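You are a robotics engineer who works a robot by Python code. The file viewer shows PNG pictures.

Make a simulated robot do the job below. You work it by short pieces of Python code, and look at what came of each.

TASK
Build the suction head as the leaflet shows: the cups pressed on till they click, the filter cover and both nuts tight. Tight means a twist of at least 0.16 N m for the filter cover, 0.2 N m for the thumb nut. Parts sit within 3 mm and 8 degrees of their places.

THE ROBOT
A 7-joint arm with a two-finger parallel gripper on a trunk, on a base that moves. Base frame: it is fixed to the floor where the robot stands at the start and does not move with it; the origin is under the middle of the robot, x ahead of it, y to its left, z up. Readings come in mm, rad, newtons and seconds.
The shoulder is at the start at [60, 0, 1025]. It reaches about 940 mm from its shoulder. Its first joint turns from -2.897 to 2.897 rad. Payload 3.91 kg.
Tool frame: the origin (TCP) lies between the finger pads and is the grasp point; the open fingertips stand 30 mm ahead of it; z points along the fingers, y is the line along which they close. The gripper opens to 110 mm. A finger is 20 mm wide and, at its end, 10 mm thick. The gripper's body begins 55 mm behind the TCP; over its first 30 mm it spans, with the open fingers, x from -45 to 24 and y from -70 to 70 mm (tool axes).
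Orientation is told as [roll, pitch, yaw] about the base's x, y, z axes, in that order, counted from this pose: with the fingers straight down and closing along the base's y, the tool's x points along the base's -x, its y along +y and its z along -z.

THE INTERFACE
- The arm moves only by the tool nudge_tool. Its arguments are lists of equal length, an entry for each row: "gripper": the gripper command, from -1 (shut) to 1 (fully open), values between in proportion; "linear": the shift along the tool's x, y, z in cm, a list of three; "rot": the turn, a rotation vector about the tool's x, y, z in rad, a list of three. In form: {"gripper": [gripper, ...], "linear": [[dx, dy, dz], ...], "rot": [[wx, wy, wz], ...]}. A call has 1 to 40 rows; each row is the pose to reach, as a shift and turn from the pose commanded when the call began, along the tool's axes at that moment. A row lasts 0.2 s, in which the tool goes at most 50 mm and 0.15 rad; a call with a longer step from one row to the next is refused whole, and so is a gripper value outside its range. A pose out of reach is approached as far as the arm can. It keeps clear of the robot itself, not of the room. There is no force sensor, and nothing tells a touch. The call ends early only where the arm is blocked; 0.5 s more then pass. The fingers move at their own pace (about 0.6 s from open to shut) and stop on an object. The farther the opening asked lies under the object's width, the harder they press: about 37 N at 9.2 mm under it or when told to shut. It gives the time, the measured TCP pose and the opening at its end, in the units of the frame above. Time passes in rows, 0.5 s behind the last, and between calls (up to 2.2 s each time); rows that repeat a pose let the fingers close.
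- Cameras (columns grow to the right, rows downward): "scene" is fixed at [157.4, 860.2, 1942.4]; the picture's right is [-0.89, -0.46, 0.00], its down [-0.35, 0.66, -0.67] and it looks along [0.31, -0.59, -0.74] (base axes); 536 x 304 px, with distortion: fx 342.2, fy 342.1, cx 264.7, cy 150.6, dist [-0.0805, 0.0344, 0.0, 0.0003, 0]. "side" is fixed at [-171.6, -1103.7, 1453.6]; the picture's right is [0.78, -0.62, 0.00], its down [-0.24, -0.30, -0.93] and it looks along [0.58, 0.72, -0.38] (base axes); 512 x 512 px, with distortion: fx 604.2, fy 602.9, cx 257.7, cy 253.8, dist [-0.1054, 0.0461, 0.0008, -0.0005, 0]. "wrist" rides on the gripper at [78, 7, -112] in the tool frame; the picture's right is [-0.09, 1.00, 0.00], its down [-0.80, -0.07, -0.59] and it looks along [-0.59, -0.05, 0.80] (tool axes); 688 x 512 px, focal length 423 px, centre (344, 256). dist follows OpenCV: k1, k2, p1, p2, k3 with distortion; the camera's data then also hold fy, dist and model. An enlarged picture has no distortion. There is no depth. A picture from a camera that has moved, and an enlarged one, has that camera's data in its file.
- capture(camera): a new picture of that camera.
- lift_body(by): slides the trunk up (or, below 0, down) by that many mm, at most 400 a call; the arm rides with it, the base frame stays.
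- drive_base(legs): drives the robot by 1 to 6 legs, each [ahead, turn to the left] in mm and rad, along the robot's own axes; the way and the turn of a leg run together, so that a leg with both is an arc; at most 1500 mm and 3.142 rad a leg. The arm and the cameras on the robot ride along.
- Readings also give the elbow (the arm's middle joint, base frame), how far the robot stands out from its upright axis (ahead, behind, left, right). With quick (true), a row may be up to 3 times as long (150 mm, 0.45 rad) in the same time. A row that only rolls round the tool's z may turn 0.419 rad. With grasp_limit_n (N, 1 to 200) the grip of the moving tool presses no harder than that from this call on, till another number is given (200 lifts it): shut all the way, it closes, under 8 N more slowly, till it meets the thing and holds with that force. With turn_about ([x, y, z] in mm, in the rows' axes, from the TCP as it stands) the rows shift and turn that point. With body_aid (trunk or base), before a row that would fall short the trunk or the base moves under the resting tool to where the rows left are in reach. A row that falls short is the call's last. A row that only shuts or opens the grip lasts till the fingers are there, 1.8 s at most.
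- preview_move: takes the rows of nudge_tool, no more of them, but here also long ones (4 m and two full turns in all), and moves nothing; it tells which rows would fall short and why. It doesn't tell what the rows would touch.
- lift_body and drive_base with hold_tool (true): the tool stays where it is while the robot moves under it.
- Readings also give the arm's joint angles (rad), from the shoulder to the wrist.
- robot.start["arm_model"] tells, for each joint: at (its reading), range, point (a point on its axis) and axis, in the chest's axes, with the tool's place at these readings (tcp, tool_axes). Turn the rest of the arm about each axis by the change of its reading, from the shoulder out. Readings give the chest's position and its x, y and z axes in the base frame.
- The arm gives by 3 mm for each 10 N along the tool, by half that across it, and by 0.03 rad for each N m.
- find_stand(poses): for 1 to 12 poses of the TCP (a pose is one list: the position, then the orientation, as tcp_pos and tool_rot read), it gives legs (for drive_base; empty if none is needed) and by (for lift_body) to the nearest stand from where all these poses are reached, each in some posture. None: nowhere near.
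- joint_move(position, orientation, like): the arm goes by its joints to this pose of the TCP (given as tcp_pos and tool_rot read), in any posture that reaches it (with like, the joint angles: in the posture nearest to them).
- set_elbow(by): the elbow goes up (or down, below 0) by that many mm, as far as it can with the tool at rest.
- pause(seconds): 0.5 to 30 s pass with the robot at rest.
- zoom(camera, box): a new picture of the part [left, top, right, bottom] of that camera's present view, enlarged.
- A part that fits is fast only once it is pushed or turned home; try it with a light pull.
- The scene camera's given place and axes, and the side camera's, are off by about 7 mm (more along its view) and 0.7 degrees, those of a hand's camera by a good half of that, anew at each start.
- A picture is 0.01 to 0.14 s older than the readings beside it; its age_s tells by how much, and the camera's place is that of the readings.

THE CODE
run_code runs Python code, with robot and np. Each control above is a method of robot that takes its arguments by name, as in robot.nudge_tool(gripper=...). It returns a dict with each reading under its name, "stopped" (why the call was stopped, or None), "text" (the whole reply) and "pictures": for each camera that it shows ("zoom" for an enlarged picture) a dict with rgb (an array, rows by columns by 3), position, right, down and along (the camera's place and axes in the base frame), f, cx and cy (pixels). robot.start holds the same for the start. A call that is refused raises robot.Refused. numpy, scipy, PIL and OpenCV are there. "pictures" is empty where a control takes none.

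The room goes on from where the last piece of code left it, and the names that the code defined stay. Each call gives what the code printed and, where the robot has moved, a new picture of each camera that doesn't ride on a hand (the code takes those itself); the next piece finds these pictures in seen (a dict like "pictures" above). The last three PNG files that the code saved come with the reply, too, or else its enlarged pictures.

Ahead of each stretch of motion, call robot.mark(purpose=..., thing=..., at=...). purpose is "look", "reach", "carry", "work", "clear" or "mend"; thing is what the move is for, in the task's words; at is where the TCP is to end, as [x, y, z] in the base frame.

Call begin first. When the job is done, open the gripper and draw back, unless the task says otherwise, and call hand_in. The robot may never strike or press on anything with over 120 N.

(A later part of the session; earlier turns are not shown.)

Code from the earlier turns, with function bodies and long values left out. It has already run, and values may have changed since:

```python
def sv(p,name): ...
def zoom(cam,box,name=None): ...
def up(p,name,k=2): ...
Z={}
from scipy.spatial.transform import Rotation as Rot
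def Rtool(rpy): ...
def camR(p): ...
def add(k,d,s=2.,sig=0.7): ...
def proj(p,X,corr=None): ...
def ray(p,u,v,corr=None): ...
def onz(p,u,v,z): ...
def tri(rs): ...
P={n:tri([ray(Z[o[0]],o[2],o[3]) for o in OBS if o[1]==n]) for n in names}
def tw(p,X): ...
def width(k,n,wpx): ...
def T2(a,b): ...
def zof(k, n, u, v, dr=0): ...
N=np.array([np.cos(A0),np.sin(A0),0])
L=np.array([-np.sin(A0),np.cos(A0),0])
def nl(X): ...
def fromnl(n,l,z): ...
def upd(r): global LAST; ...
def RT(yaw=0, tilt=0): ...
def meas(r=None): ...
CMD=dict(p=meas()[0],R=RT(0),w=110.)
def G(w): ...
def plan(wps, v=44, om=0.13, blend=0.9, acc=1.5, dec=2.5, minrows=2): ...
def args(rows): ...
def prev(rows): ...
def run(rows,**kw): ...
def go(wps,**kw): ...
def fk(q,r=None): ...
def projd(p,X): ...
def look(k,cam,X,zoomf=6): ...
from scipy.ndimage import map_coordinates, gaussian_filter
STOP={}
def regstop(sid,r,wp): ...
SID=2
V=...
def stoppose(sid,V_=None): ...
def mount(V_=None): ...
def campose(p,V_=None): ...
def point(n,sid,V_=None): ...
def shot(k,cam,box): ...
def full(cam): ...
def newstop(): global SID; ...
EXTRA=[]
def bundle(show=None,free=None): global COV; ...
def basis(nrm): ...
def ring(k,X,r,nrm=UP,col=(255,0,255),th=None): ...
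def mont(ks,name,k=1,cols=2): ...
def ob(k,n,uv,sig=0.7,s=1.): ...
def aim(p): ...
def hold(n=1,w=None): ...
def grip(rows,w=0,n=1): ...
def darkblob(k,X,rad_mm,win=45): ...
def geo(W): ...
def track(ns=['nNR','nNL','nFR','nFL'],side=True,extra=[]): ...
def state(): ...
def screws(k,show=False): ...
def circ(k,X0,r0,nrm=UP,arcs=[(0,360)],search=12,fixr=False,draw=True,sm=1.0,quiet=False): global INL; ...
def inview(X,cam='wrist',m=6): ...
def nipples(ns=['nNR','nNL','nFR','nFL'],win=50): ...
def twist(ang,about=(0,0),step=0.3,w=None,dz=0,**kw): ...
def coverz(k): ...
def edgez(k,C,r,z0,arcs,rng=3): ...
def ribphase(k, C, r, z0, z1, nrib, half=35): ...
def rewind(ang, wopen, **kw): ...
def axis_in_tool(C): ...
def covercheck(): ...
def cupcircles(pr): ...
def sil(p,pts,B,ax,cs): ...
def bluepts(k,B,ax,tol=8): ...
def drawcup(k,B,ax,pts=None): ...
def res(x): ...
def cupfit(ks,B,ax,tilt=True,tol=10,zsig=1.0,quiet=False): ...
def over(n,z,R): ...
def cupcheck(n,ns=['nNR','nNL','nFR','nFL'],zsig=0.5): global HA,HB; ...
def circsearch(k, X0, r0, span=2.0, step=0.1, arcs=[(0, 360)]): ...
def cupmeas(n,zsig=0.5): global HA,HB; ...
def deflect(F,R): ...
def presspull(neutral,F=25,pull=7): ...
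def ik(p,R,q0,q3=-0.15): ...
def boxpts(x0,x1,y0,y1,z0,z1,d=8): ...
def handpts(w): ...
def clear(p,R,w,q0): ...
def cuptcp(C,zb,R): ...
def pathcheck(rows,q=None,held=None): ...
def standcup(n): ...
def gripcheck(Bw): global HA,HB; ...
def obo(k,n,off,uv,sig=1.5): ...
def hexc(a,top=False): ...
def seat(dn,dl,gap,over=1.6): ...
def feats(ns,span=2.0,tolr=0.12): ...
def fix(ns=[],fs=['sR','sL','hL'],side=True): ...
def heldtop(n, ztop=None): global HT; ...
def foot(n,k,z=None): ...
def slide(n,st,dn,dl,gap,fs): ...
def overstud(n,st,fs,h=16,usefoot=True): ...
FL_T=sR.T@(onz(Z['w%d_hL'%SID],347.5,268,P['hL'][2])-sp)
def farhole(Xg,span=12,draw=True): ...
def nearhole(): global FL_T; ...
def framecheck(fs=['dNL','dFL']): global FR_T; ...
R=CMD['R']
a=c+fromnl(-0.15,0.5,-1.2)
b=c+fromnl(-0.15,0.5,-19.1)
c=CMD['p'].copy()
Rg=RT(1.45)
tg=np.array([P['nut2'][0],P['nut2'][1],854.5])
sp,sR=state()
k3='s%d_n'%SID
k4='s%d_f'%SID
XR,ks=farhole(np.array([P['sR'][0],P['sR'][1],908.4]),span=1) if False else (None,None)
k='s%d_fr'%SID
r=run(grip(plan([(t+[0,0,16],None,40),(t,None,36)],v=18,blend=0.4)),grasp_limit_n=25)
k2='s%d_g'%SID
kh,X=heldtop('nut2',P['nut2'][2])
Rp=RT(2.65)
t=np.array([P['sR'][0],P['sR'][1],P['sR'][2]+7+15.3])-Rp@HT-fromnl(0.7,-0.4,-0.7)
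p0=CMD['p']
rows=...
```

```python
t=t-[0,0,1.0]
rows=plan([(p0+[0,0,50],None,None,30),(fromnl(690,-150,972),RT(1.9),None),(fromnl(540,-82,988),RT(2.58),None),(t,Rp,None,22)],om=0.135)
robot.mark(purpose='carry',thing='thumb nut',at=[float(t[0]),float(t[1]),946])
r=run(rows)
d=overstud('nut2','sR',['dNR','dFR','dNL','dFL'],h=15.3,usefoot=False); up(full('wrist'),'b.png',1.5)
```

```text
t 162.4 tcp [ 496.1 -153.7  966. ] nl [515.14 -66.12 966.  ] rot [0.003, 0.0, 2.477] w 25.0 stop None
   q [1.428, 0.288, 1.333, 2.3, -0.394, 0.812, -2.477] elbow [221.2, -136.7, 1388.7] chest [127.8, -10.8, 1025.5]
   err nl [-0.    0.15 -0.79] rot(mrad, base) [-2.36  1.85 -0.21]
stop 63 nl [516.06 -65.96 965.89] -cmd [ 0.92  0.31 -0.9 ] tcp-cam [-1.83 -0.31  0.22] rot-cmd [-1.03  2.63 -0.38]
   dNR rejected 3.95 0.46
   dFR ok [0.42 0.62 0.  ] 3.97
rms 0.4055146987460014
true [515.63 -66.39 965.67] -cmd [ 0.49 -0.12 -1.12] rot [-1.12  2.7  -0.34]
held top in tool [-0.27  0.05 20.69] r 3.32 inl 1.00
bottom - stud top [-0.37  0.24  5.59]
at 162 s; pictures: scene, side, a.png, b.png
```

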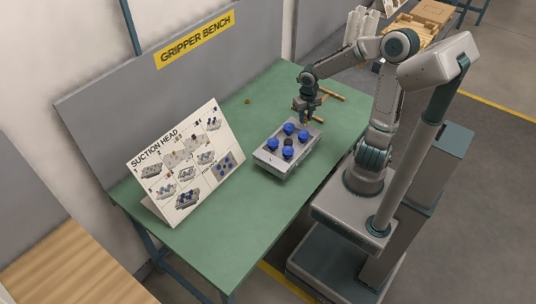

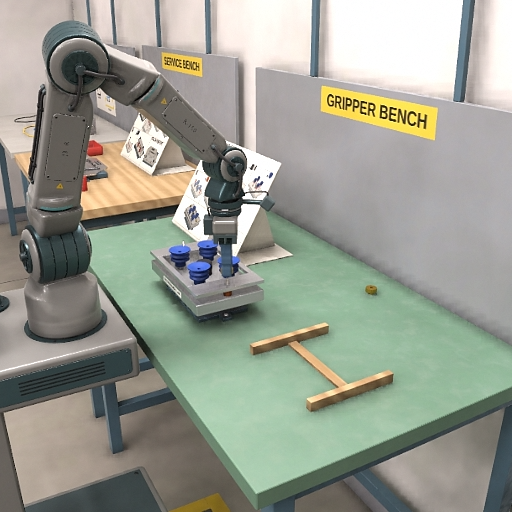

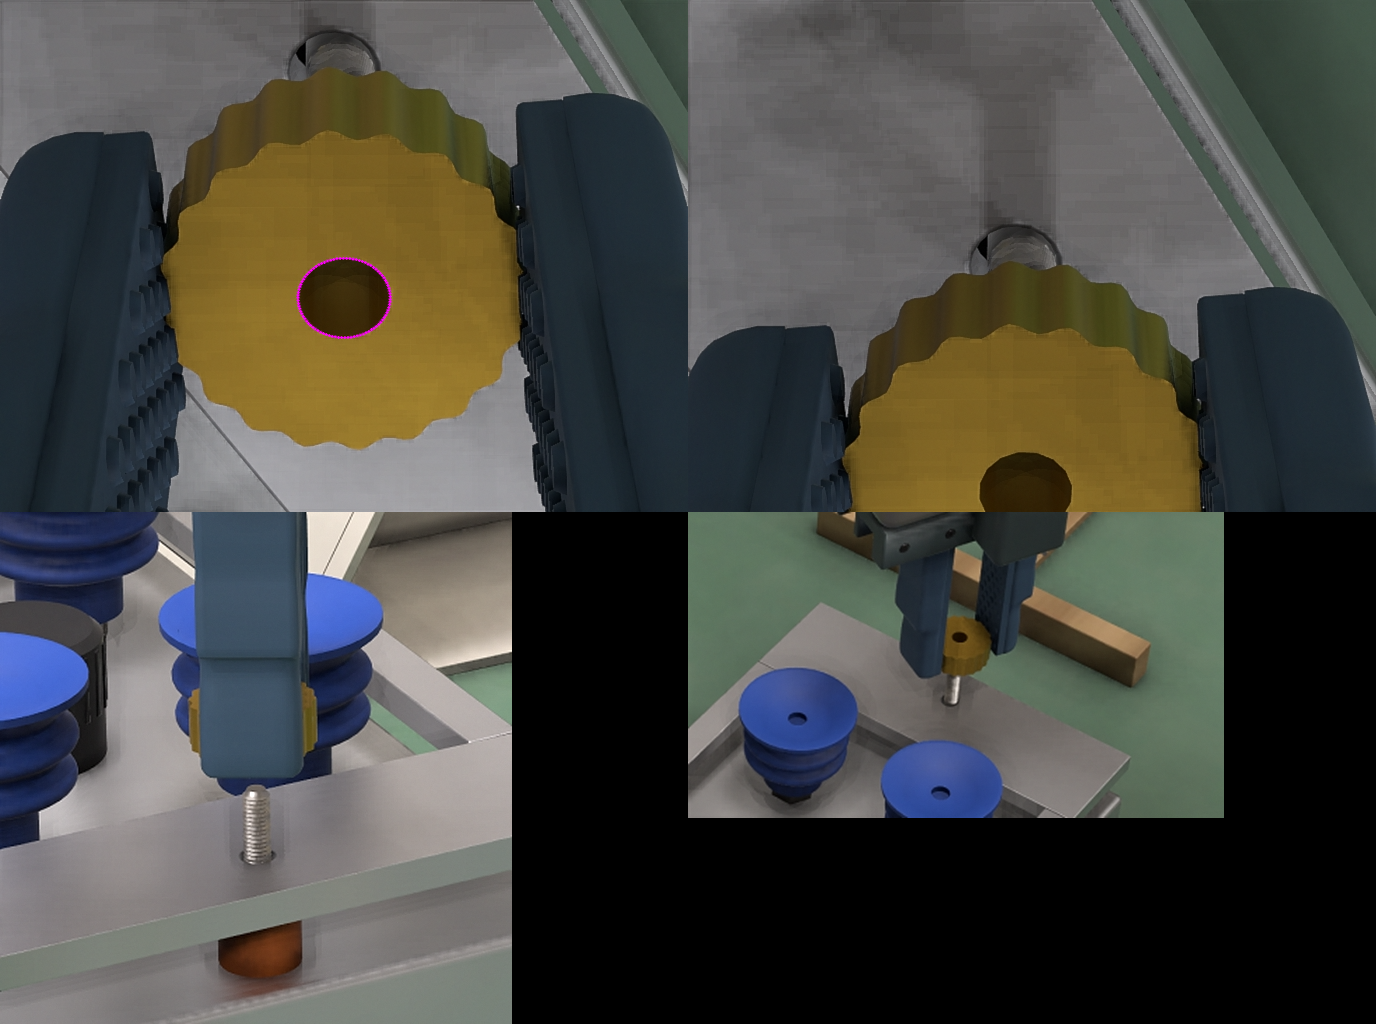

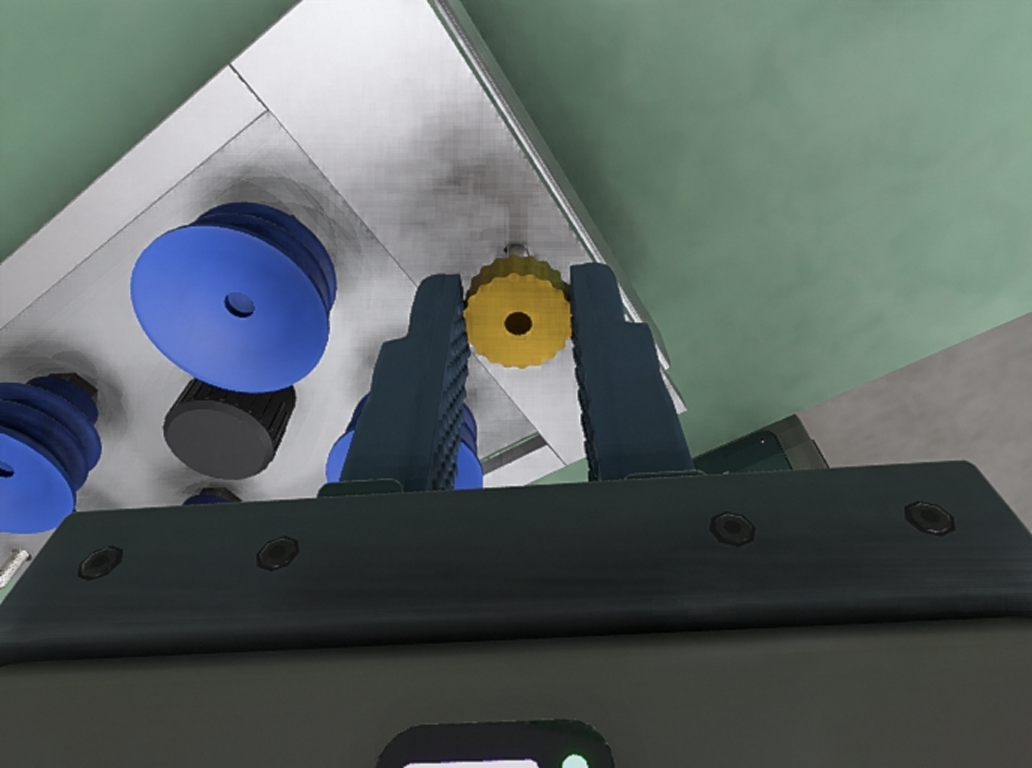

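```python
def nutscene():
    sp,sR=stoppose(SID); X=sp+sR@HT; k='c%d_st'%SID
    if k not in Z: look(k,'scene',X,10)
    Xs,r_,uv=circ(k,circsearch(k,X,3.33,1.5),3.33,search=3,fixr=True,sm=0.7,quiet=True); print('scene sees the hole off by',nl(Xs-X),'inl %.2f'%INL); return nl(Xs-X)
e=nutscene()
assert np.abs(e).max()<0.8
c=CMD['p'].copy(); R=CMD['R']; a=c+fromnl(0.2,-0.15,-3); b=a+[0,0,-9]
r=run([(a,R,0)]+[(a+(b-a)*s,R,0) for s in (0.2,0.5,0.8,1)])
d=overstud('nut2','sR',['dNR','dFR','dNL','dFL'],h=15.3,usefoot=False); e=nutscene()
```

```text
scene sees the hole off by [ 0.07 -1.06  0.  ] inl 1.00
Traceback (most recent call last):
  File "code84", line 7, in <module>
    assert np.abs(e).max()<0.8
           ^^^^^^^^^^^^^^^^^^^
AssertionError
at 162 s; pictures: none, as the robot has not moved
```

```python
def addnut(key,zprior=None):
    sp,sR=stoppose(SID); X=sp+sR@HT
    if key not in V: V[key]=HT.copy(); z0=HT[2]; EXTRA.append((lambda W:(W[key][2:]-z0)/0.4,[key]))
    kh='w%d_h'%SID; ob(kh,key,proj(Z[kh],X),0.8)
    k='c%d_st'%SID
    Xs,r_,uv=circ(k,circsearch(k,X,3.33,1.8),3.33,search=3,fixr=True,sm=0.7,quiet=True)
    if INL>0.9: ob(k,key,uv,0.4)
    print('scene hole off',nl(Xs-X),INL)
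KA=('t','nutA'); addnut(KA)
# side camera: the nut's left and right outline at mid height
k='s%d_st'%SID; im=Z[k]['rgb'].astype(float); yel=(im[...,0]+im[...,1])/2-im[...,2]
sp,sR=stoppose(SID); Xm=sp+sR@(HT+[0,0,5]); um,vm=proj(Z[k],Xm); row=yel[int(vm)-6:int(vm)+7].mean(0); idx=np.where(row[150:360]>10)[0]+150
uc=(idx.min()+idx.max()+1)/2; print('side centre',uc,'predicted',um)
def sideterm(k,key,uc):
    p=Z[k]; sid=p['sid']
    def f(W):
        sp,sR=stoppose(sid,W); return (proj(p,sp+sR@(W[key]+[0,0,5]),W)[:1]-uc)/0.7
    EXTRA.append((f,['side',('s',sid),key]))
sideterm(k,KA,uc)
k='w%d_sh'%SID; look(k,'wrist',P['sR']-[0,0,13],10); ring(k,P['sR']-[0,0,15],3.0); 
bundle([KA]); sp,sR=state(); HT=V[KA].copy(); print('bottom - stud top',nl(sp+sR@(HT+[0,0,15.3])-P['sR']))
ring(k,P['sR']-[0,0,15],3.0,col=(0,255,255)); mont([k],'a.png',1.5)
```

```text
scene hole off [ 0.07 -1.06  0.  ] 1.0
side centre 253.0 predicted 252.74878680454162
('t', 'nutA') [-0.33  0.06 20.74] sd [0.22 0.07 0.33]
rms 0.40617609832505275
true [515.64 -66.75 966.17] -cmd [ 0.5  -0.48 -0.62] rot [-1.14  2.62 -0.69]
bottom - stud top [-0.41 -0.1   6.01]
at 162 s; pictures: a.png
```

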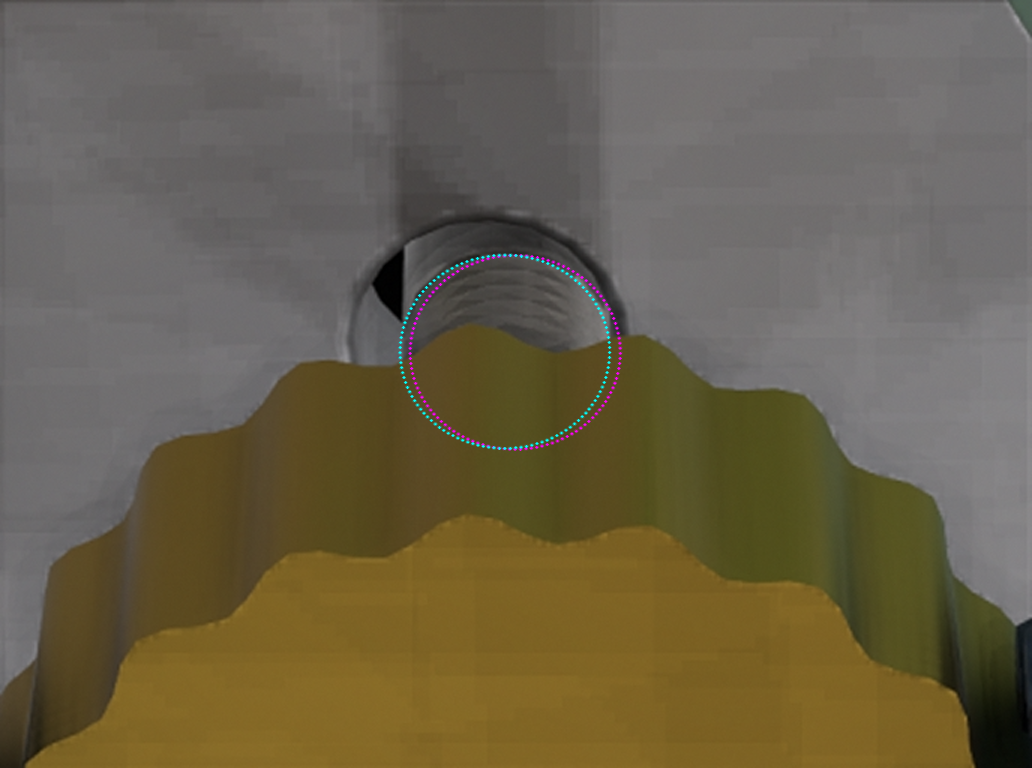

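```python
def nutcheck(n,st,key,fs=['dNR','dFR','dNL','dFL'],scene=True):
    global HT
    newstop(); ks=feats(fs+[st],span=2.5)
    kg='s%d_g'%SID; look(kg,'side',STOP[SID]['p']+[0,0,20],6); screws(kg)
    bundle(); k,X=heldtop(n); k2='s%d_st'%SID; look(k2,'side',P[st]+[0,0,0],10); k3='c%d_st'%SID; look(k3,'scene',P[st]+[0,0,0],10)
    if scene and np.abs(HT-V[key]).max()<0.3: addnut(key); bundle(); HT=V[key].copy()
    sp,sR=state(); Xb=sp+sR@(HT+[0,0,15.3]); d=nl(Xb-P[st]); print('bottom - stud top',d,'above frame %.2f'%(Xb[2]-908.3))
    mont([k,k2,k3],'a.png'); return d
c=CMD['p'].copy(); R=CMD['R']; a=c+fromnl(0.3,0.1,-3); b=a+[0,0,-9]
r=run([(a,R,0)]+[(a+(b-a)*s,R,0) for s in (0.2,0.5,0.8,1)])
d=nutcheck('nut2','sR',KA)
```

```text
t 163.8 tcp [ 496.2 -155.6  954.1] nl [515.56 -67.97 954.1 ] rot [0.003, -0.001, 2.477] w 25.0 stop None
   q [1.372, 0.314, 1.279, 2.313, -0.435, 0.787, -2.44] elbow [223.3, -148.2, 1382.8] chest [127.8, -11.1, 1025.5]
   err nl [ 0.12 -1.8  -0.69] rot(mrad, base) [-1.75  2.64 -0.21]
stop 64 nl [516.3  -67.63 954.62] -cmd [ 0.86 -1.46 -0.17] tcp-cam [-1.47 -0.68 -1.04] rot-cmd [-1.38  2.41 -0.26]
   dNR rejected 4.1 0.31
   dFR ok [ 0.07 -0.55  0.  ] 3.97
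   sR rejected 2.01 0.36
rms 0.40546615305947026
held top in tool [-0.32  0.04 20.74] r 3.33 inl 1.00
scene hole off [-0.15  0.13  0.  ] 1.0
rms 0.40403327676048534
true [516.27 -67.27 954.83] -cmd [ 0.83 -1.1   0.04] rot [-1.28  2.37 -0.3 ]
bottom - stud top [ 0.21 -0.6  -5.37] above frame 10.46
at 164 s; pictures: scene, side, a.png
```

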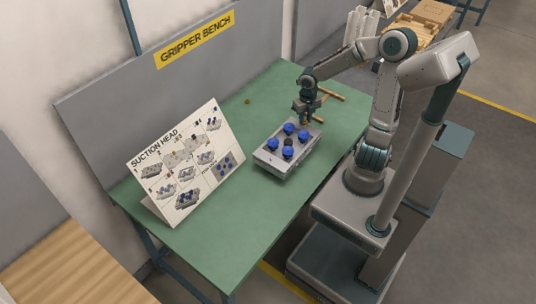

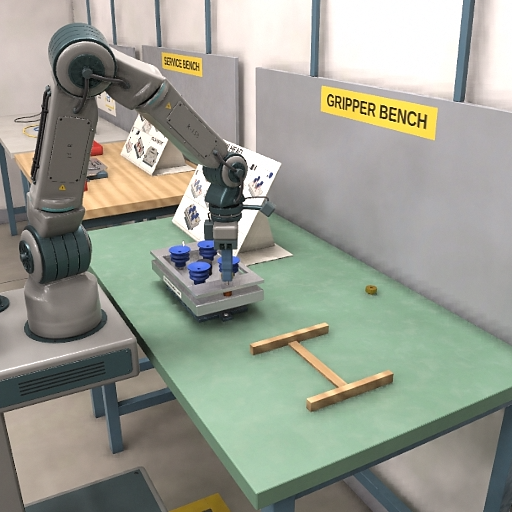

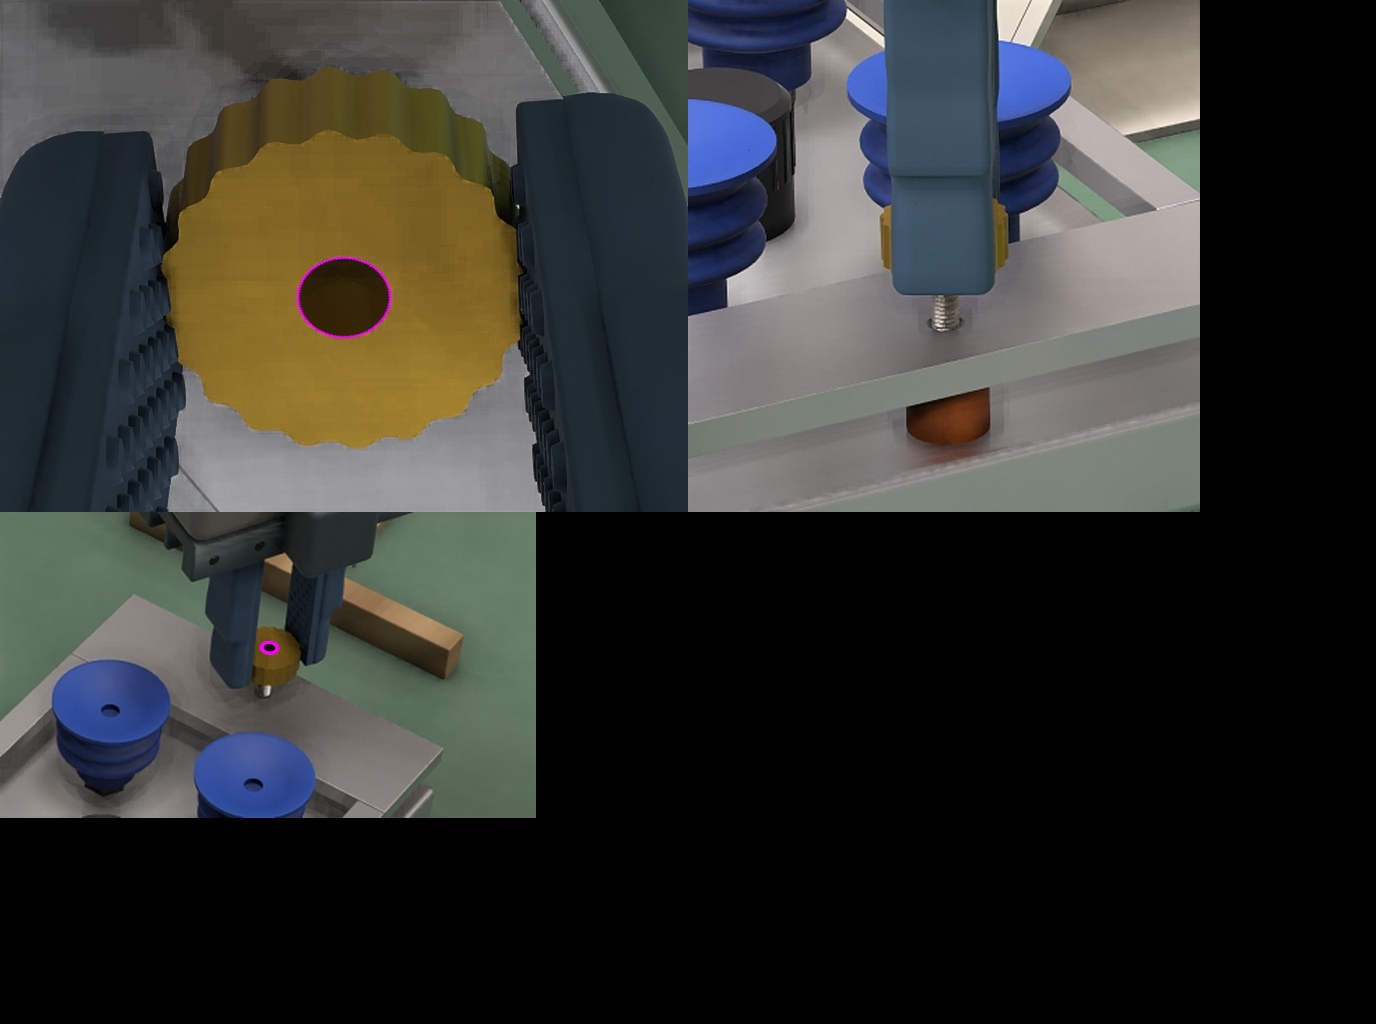

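```python
c=CMD['p'].copy(); R=CMD['R']; b=c+fromnl(-0.15,0.4,-9)
r=run([(c+(b-c)*s,R,0) for s in (0.25,0.55,0.82,1)])
d=nutcheck('nut2','sR',KA)
```

```text
t 164.7 tcp [ 496.1 -153.8  948.6] nl [515.16 -66.22 948.6 ] rot [0.003, 0.0, 2.475] w 25.0 stop None
   q [1.34, 0.328, 1.251, 2.32, -0.459, 0.771, -2.416] elbow [229.9, -151.0, 1379.6] chest [127.4, -11.0, 1025.6]
   err nl [-0.13 -0.45  2.81] rot(mrad, base) [-2.36  1.85 -2.21]
stop 65 nl [515.83 -66.15 948.34] -cmd [ 0.55 -0.38  2.55] tcp-cam [-1.36 -0.14  0.52] rot-cmd [-1.28  2.06 -2.17]
   dFR ok [-0.05  0.46  0.  ] 3.98
   sR ok [-0.25  0.59  0.  ] 1.97
rms 0.4059790369315658
held top in tool [-0.12  0.06 20.76] r 3.33 inl 0.96
scene hole off [-0.15  0.14  0.  ] 1.0
rms 0.42276503308789143
true [515.99 -66.68 948.32] -cmd [ 0.7  -0.91  2.53] rot [-0.93  1.81 -1.34]
bottom - stud top [  0.02  -0.04 -12.01] above frame 3.90
at 165 s; pictures: scene, side, a.png
```

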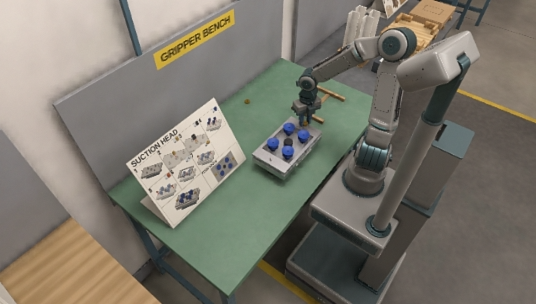

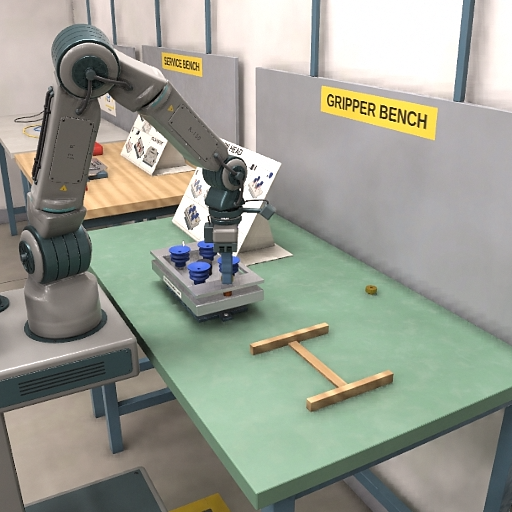

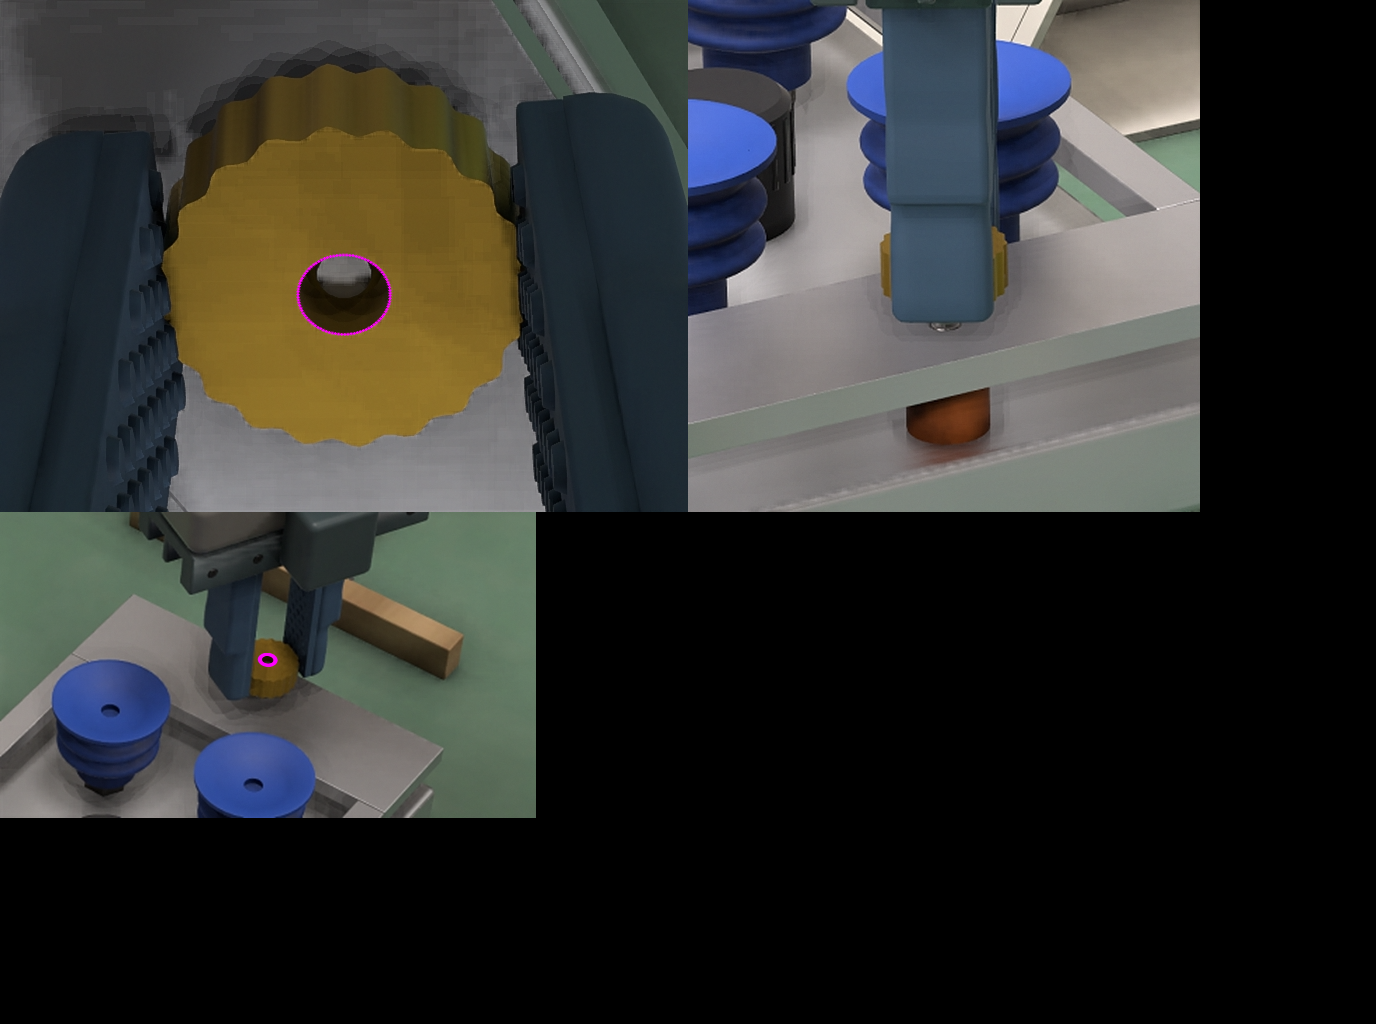

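```python
def nutstate(st,dz0):
    # height of the nut's top over the stud's top, and the lobes' phase in the hand
    newstop(); sp,sR=stoppose(SID); k='w%d_n'%SID; X0=P[st]+[0,0,dz0]; look(k,'wrist',X0-[0,0,3],5); p=Z[k]
    Xh,r1,uvh=circ(k,circsearch(k,X0,3.33,2.2),3.33,search=4,quiet=True); i1=INL
    yaw=np.degrees(np.arctan2(sR[:,0]@L,sR[:,0]@N)); arcs=[(yaw+70,yaw+290)] if dz0>2.5 else [(0,360)]
    Xs0=Xh-[0,0,dz0]
    Xs,r2,uvs=circ(k,circsearch(k,Xs0,1.98,1.0,0.05,arcs=arcs),1.98,search=3,arcs=arcs,fixr=True,quiet=True); i2=INL
    o,d=ray(p,*uvh); dh=d[:2]/np.linalg.norm(d[:2]); s=((Xs-o)[:2]@dh)/np.linalg.norm(d[:2]); Xt=o+s*d; dz=Xt[2]-Xs[2]
    a=np.radians(np.arange(0,360,1.)); rr=np.arange(11.5,14.6,0.05); T=np.cos(a)[:,None]*sR[:,0]+np.sin(a)[:,None]*sR[:,1]; T[:,2]=0
    uv=proj(p,Xt+T[:,None]*rr[None,:,None]); im=gaussian_filter(p['rgb'].astype(float),(1,1,0)); yel=(im[...,0]-im[...,2])/(im[...,0]+im[...,2]+5)
    v=map_coordinates(yel,[uv[...,1]-.5,uv[...,0]-.5],order=1); rad=(v>0.3).sum(1)*0.05; m=(a>np.radians(126))&(a<=np.radians(234))
    c=((rad[m]-rad[m].mean())*np.exp(20j*a[m])).mean(); ax=sR.T@(Xt-sp)
    print('nut top over stud top %.2f'%dz,'inl %.2f %.2f'%(i1,i2),'lobes %.1f deg (%.2f)'%(np.degrees(np.angle(c))/20,abs(c)),'axis in tool',ax)
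    k2='s%d_n'%SID; look(k2,'side',P[st]-[0,0,8],12); mont([k,k2],'a.png'); return dz,ax
dz,ax=nutstate('sR',3.3)
rows=[(CMD['p'],CMD['R']@Rot.from_rotvec([0,0,a]).as_matrix(),0) for a in np.arange(0.3,6.4,0.3)]; prev(rows)
```

```text
stop 66 nl [515.83 -66.15 948.34] -cmd [ 0.55 -0.38  2.55] tcp-cam [-1.36 -0.14  0.52] rot-cmd [-1.28  2.06 -2.17]
nut top over stud top 2.91 inl 0.96 0.90 lobes -0.3 deg (0.18) axis in tool [-0.4   0.04 21.22]
21 rows; would fall short: row 11, 12, 13, 14, 15, 16 (row 11: joint 6, 7 at its end (1 is at the shoulder); short by 1.0 mm and 1.484 rad; another posture of the arm reaches the last pose; with body_aid the robot looks for a place from which the rows are in reach)
at 165 s; pictures: scene, side, a.png
```

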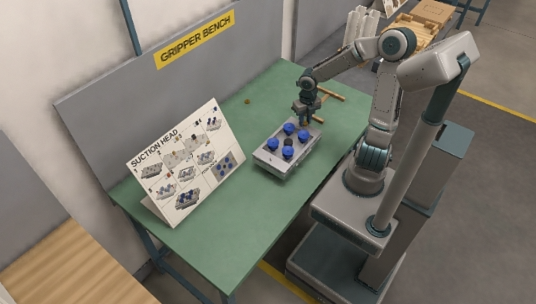

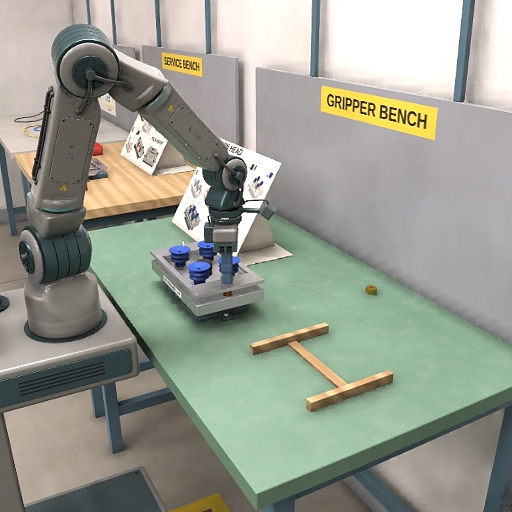

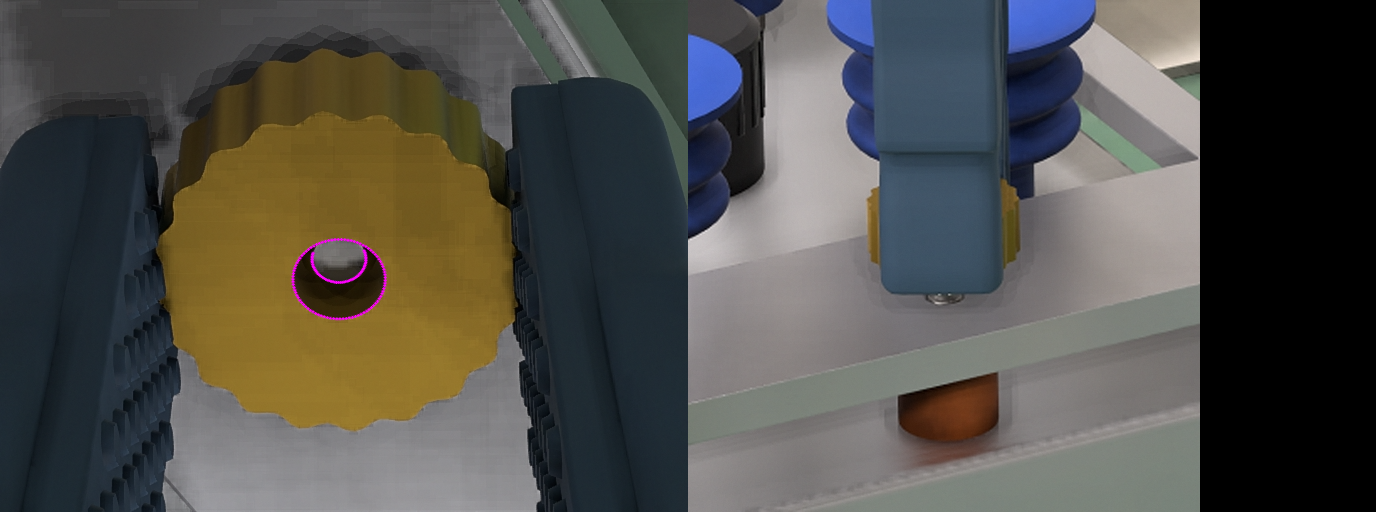

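```python
def maxtwist(sign=1):
    A=np.arange(0.2,6.61,0.2); r=robot.preview_move(gripper=[G(CMD['w'])]*len(A),linear=[[0,0,0]]*len(A),rot=[[0,0,float(sign*a)] for a in A]); t=r['text']
    import re
    m=re.search(r'row (\d+)',t); lim=A[int(m.group(1))-2] if ('short' in t and m) else A[-1]; print(t[:160],'->',round(lim,2)); return lim
lim=maxtwist()
ang=min(5.8,lim-0.1)
robot.mark(purpose='work',thing='thumb nut',at=[float(P['sR'][0]),float(P['sR'][1]),944.5])
r=twist(ang,about=(0,0),step=0.33); TOT=ang
dz,ax=nutstate('sR',2.2)
```

```text
every row is in reach -> 6.6
t 168.9 tcp [ 497.1 -155.1  946.6] nl [516.36 -67.32 946.6 ] rot [-0.001, 0.002, 2.958] w 25.0 stop None
   q [0.454, 0.127, 0.236, 2.321, -0.042, 0.695, 2.965] elbow [262.0, -66.0, 1397.9] chest [127.4, -11.7, 1022.9]
   err nl [ 1.08 -1.56  0.81] rot(mrad) [ 0.98 -2.01 -2.4 ]
stop 67 nl [516.38 -66.68 947.49] -cmd [ 1.09 -0.91  1.7 ] tcp-cam [-0.04 -1.29 -1.77] rot-cmd [ 1.4  -0.63 -2.91]
nut top over stud top 2.02 inl 0.93 0.93 lobes -0.8 deg (0.18) axis in tool [-0.4   0.01 21.26]
at 169 s; pictures: scene, side, a.png
```

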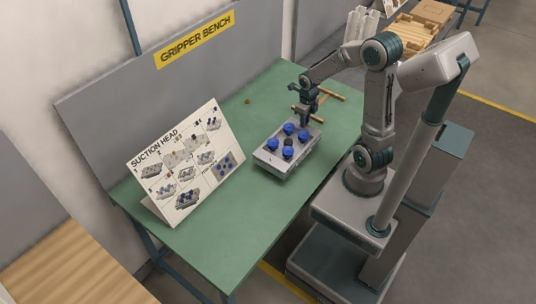

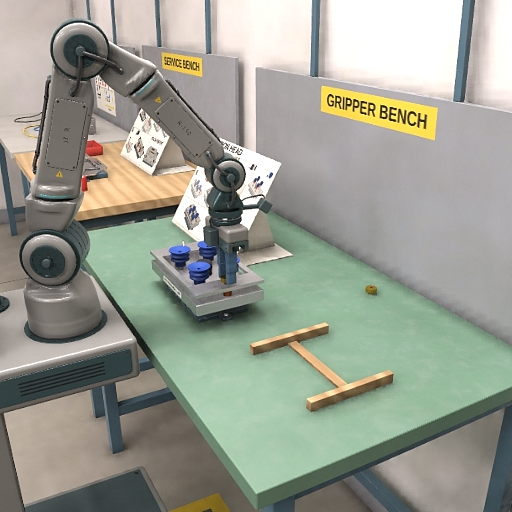

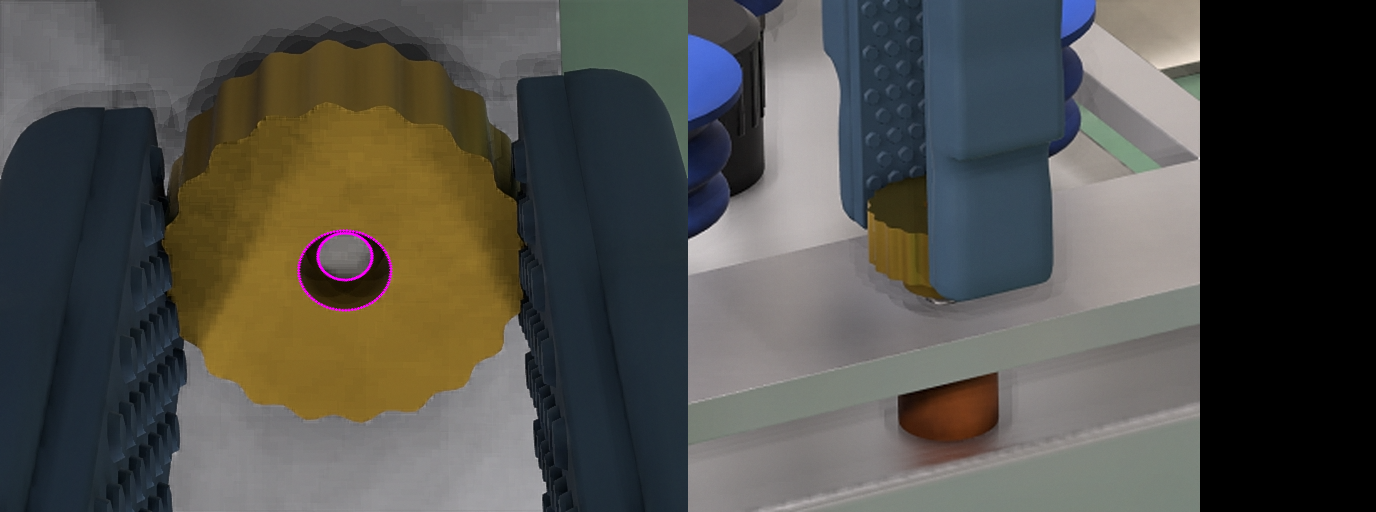

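```python
print(TOT, nl(CMD['p']) if isinstance(CMD,dict) else CMD)
```

```text
5.8 [515.29 -65.77 945.79]
at 169 s; pictures: none, as the robot has not moved
```

```python
robot.mark(purpose="work",thing="thumb nut",at=[float(x) for x in CMD['p']])
r=rewind(5.8,35); print(r['joints'] if 'joints' in r else [k for k in r.keys()])
r=twist(5.8,about=(0,0),step=0.33); TOT+=5.8
nutstate('sR',1.1)
```

```text
t 173.7 tcp [ 497.3 -154.2  946.2] nl [516.41 -66.4  946.2 ] rot [-0.001, 0.0, 2.477] w 25.4 stop None
   q [1.319, 0.309, 1.216, 2.325, -0.428, 0.754, -2.449] elbow [231.1, -145.1, 1382.9] chest [127.5, -11.8, 1023.4]
   err nl [ 1.12 -0.64  0.41] rot(mrad) [ 0.88 -0.47 -0.21]
['stopped', 'text', 'time', 'tcp_pos', 'tool_rot', 'gripper_width', 'joint angles', 'elbow', "joints allow a turn about the tool's z of", 'trunk travel left (down, up)', 'robot x, y, heading', 'stands out', 'chest position', 'chest axes', 'pictures']
t 177.9 tcp [ 496.2 -153.6  945.7] nl [515.22 -66.   945.7 ] rot [-0.001, -0.002, 2.959] w 25.1 stop None
   q [0.447, 0.133, 0.229, 2.325, -0.044, 0.689, 2.962] elbow [262.0, -66.1, 1397.3] chest [127.5, -10.2, 1024.5]
   err nl [-0.07 -0.23 -0.09] rot(mrad) [ 1.02  1.99 -1.4 ]
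stop 68 nl [515.1  -66.05 946.  ] -cmd [-0.19 -0.28  0.21] tcp-cam [ 0.24  0.09 -0.6 ] rot-cmd [ 2.62  2.69 -0.91]
nut top over stud top 1.06 inl 1.00 1.00 lobes 6.6 deg (0.18) axis in tool [-0.42 -0.01 20.73]
at 178 s; pictures: scene, side, a.png
```

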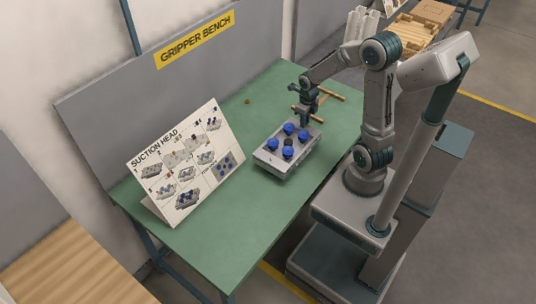

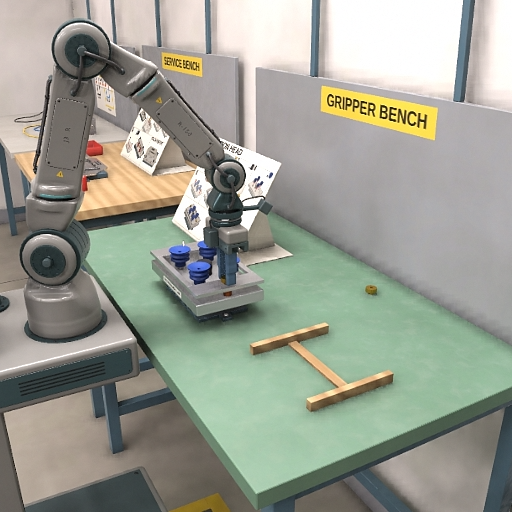

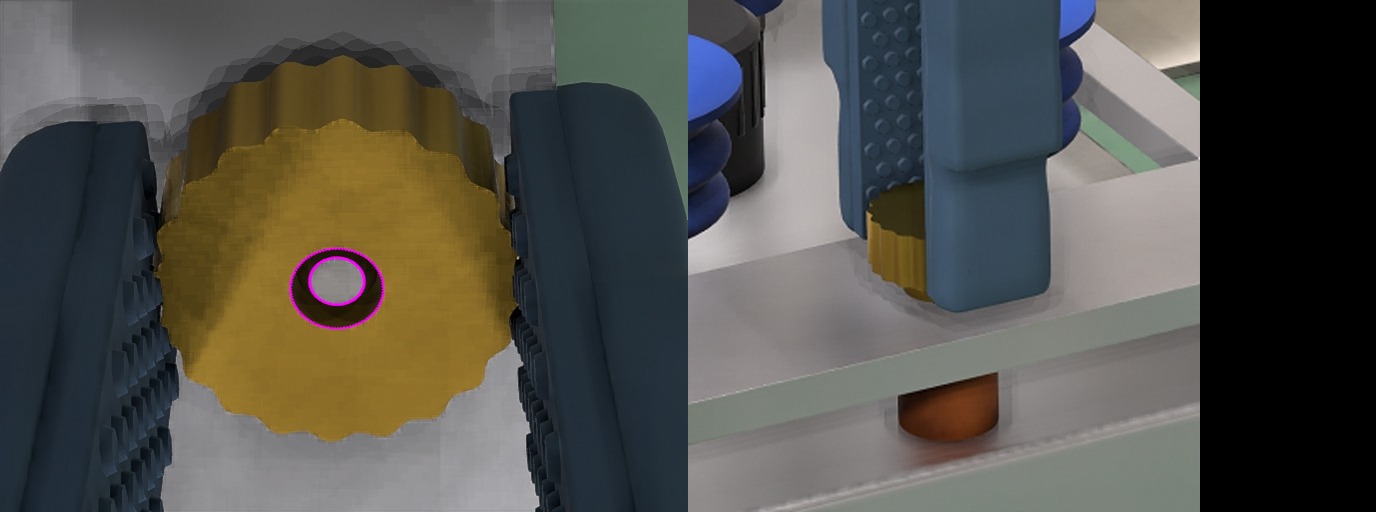

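```python
r=rewind(5.8,35)
nutstate('sR',1.1)
r=twist(5.8,about=(0,0),step=0.33,dz=0.9); TOT+=5.8
nutstate('sR',0.15)
```

```text
t 182.7 tcp [ 497.3 -154.9  947.3] nl [516.53 -67.09 947.3 ] rot [-0.004, 0.003, 2.477] w 25.4 stop None
   q [1.304, 0.293, 1.192, 2.327, -0.407, 0.742, -2.47] elbow [233.1, -139.9, 1387.3] chest [127.4, -10.2, 1024.4]
   err nl [ 1.24 -1.32  1.51] rot(mrad) [ 2.11 -4.53 -0.21]
stop 69 nl [516.43 -67.26 946.36] -cmd [ 1.14 -1.49  0.57] tcp-cam [0.19 0.33 1.88] rot-cmd [ 2.57 -4.62 -1.36]
nut top over stud top 1.06 inl 1.00 1.00 lobes -2.9 deg (0.18) axis in tool [-0.49  0.01 21.09]
t 186.9 tcp [ 497.5 -154.4  945.8] nl [516.64 -66.57 945.8 ] rot [-0.003, -0.001, 2.961] w 25.1 stop None
   q [0.408, 0.133, 0.19, 2.325, -0.038, 0.689, 2.958] elbow [265.5, -61.9, 1396.4] chest [127.5, -10.5, 1024.6]
   err nl [ 1.35 -0.8   0.91] rot(mrad) [3.01 0.98 0.6 ]
stop 70 nl [516.07 -65.86 945.57] -cmd [ 0.78 -0.09  0.68] tcp-cam [ 1.13 -1.42  0.47] rot-cmd [2.6  2.51 0.38]
nut top over stud top 0.15 inl 1.00 1.00 lobes -5.8 deg (0.18) axis in tool [-0.31  0.02 21.21]
at 187 s; pictures: scene, side, a.png
```

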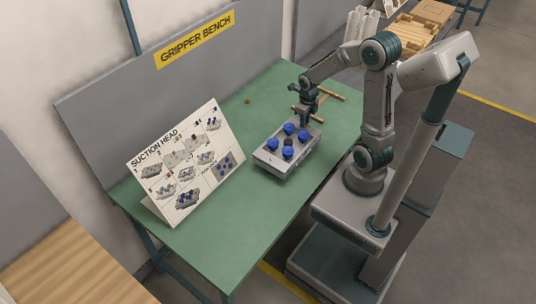

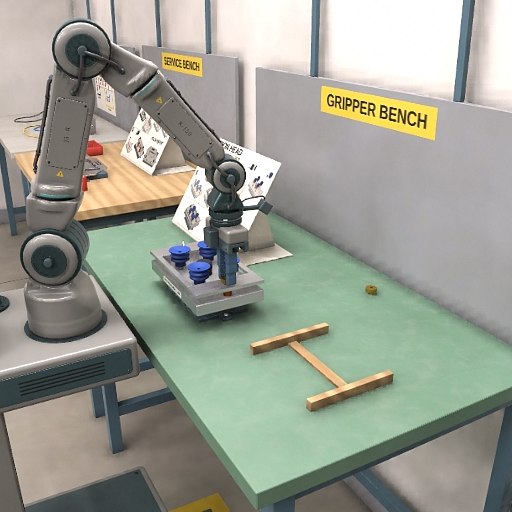

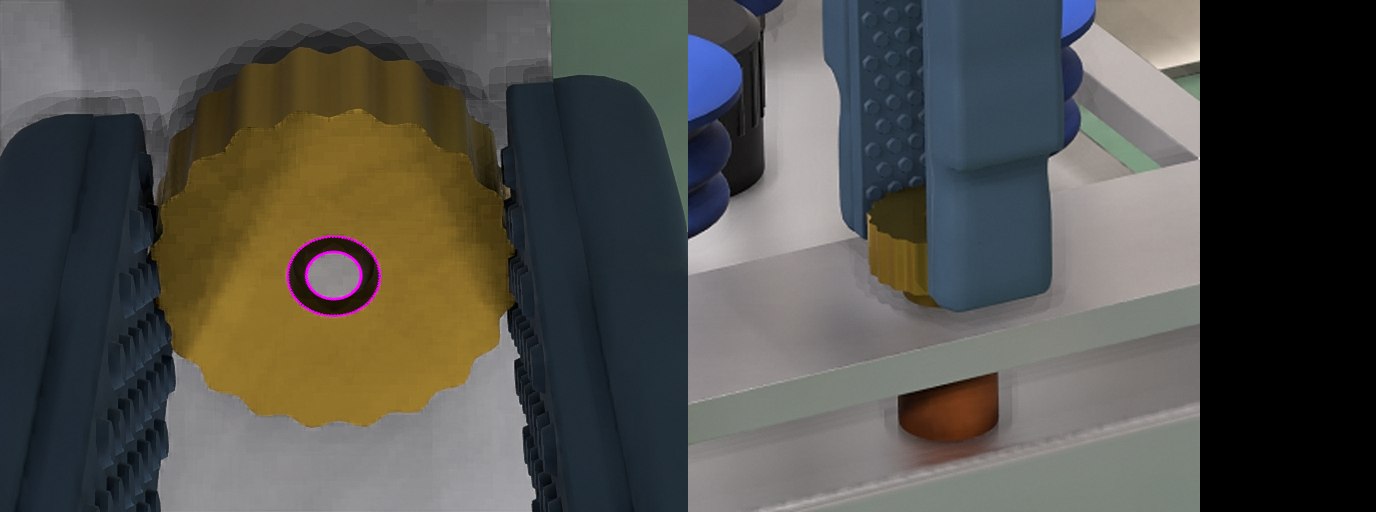

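```python
r=rewind(5.8,35)
nutstate('sR',0.15)
r=twist(5.8,about=(0,0),step=0.33,dz=0.9); TOT+=5.8
nutstate('sR',-0.7)
```

```text
t 191.7 tcp [ 497.7 -154.7  945.9] nl [516.89 -66.83 945.9 ] rot [0.003, 0.002, 2.479] w 25.1 stop None
   q [1.285, 0.288, 1.175, 2.327, -0.403, 0.738, -2.475] elbow [233.6, -138.7, 1385.2] chest [127.5, -10.4, 1024.4]
   err nl [ 1.6  -1.06  1.01] rot(mrad) [-3.59 -0.35  1.78]
stop 71 nl [517.49 -66.31 945.85] -cmd [ 2.2  -0.54  0.96] tcp-cam [-1.2  -1.03  0.11] rot-cmd [-1.72 -0.3   1.93]
nut top over stud top 0.14 inl 1.00 1.00 lobes 2.7 deg (0.18) axis in tool [-0.83  0.02 21.5 ]
t 195.9 tcp [ 496.  -153.3  945.2] nl [514.97 -65.74 945.2 ] rot [0.0, 0.001, 2.953] w 25.1 stop None
   q [0.415, 0.131, 0.195, 2.328, -0.037, 0.682, 2.962] elbow [263.5, -63.6, 1394.4] chest [127.6, -10.3, 1024.5]
   err nl [-0.32  0.03  1.21] rot(mrad) [-0.01 -1.   -7.4 ]
stop 72 nl [515.74 -65.77 944.83] -cmd [0.45 0.   0.84] tcp-cam [-1.53  0.06  0.74] rot-cmd [ 1.24 -0.25 -7.76]
nut top over stud top -0.79 inl 1.00 1.00 lobes 0.2 deg (0.18) axis in tool [-0.34  0.01 21.41]
at 196 s; pictures: scene, side, a.png
```

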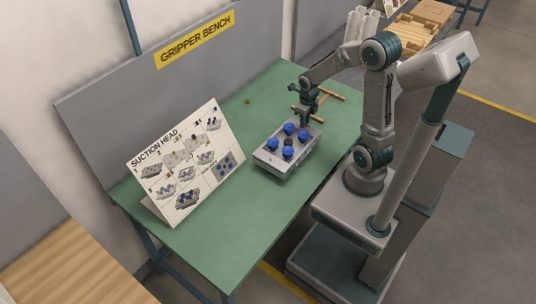

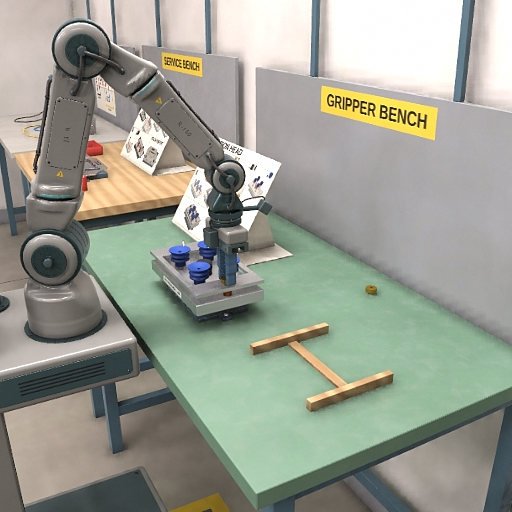

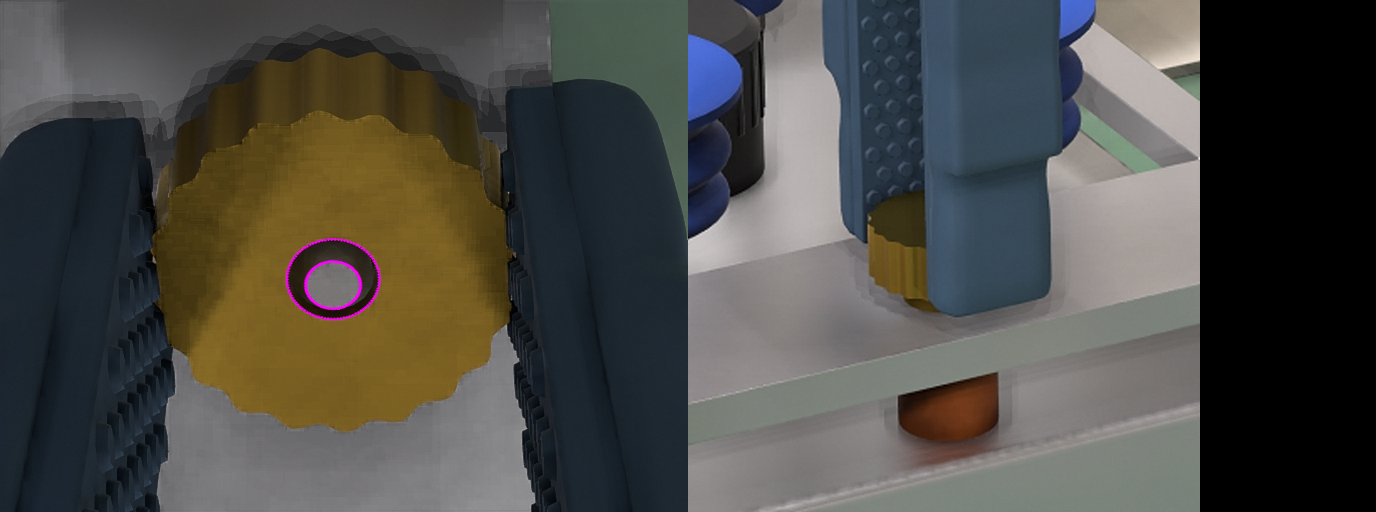

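```python
r=rewind(5.8,35,grasp_limit_n=28)
nutstate('sR',-0.8)
r=twist(2.2,about=(0,0),step=0.28,dz=0.3); TOT+=2.2
nutstate('sR',-1.0)
```

```text
t 200.7 tcp [ 495.7 -153.   944.9] nl [514.62 -65.5  944.9 ] rot [0.003, 0.001, 2.479] w 25.3 stop None
   q [1.271, 0.284, 1.157, 2.327, -0.396, 0.738, -2.482] elbow [238.0, -137.6, 1381.6] chest [127.4, -10.2, 1024.2]
   err nl [-0.66  0.27  0.91] rot(mrad) [-3.12  0.53  1.79]
stop 73 nl [515.1  -66.08 944.95] -cmd [-0.19 -0.31  0.96] tcp-cam [-0.96  1.16 -0.09] rot-cmd [-1.54  2.5   1.91]
nut top over stud top -0.80 inl 1.00 1.00 lobes -9.0 deg (0.18) axis in tool [-0.03  0.   21.53]
t 203.2 tcp [ 496.8 -153.7  943.7] nl [515.83 -66.   943.7 ] rot [-0.001, -0.003, 0.275] w 25.1 stop None
   q [0.846, 0.164, 0.66, 2.327, -0.154, 0.689, -0.525] elbow [256.6, -87.8, 1393.7] chest [127.5, -10.0, 1024.2]
   err nl [ 0.54 -0.23  0.01] rot(mrad) [ 0.4  -3.14 -2.21]
stop 74 nl [516.18 -65.92 944.06] -cmd [ 0.89 -0.15  0.37] tcp-cam [-0.71 -0.15 -0.72] rot-cmd [ 1.48 -3.95 -1.09]
nut top over stud top -1.06 inl 0.85 0.94 lobes 5.7 deg (0.17) axis in tool [ 0.59  0.03 20.9 ]
at 203 s; pictures: scene, side, a.png
```

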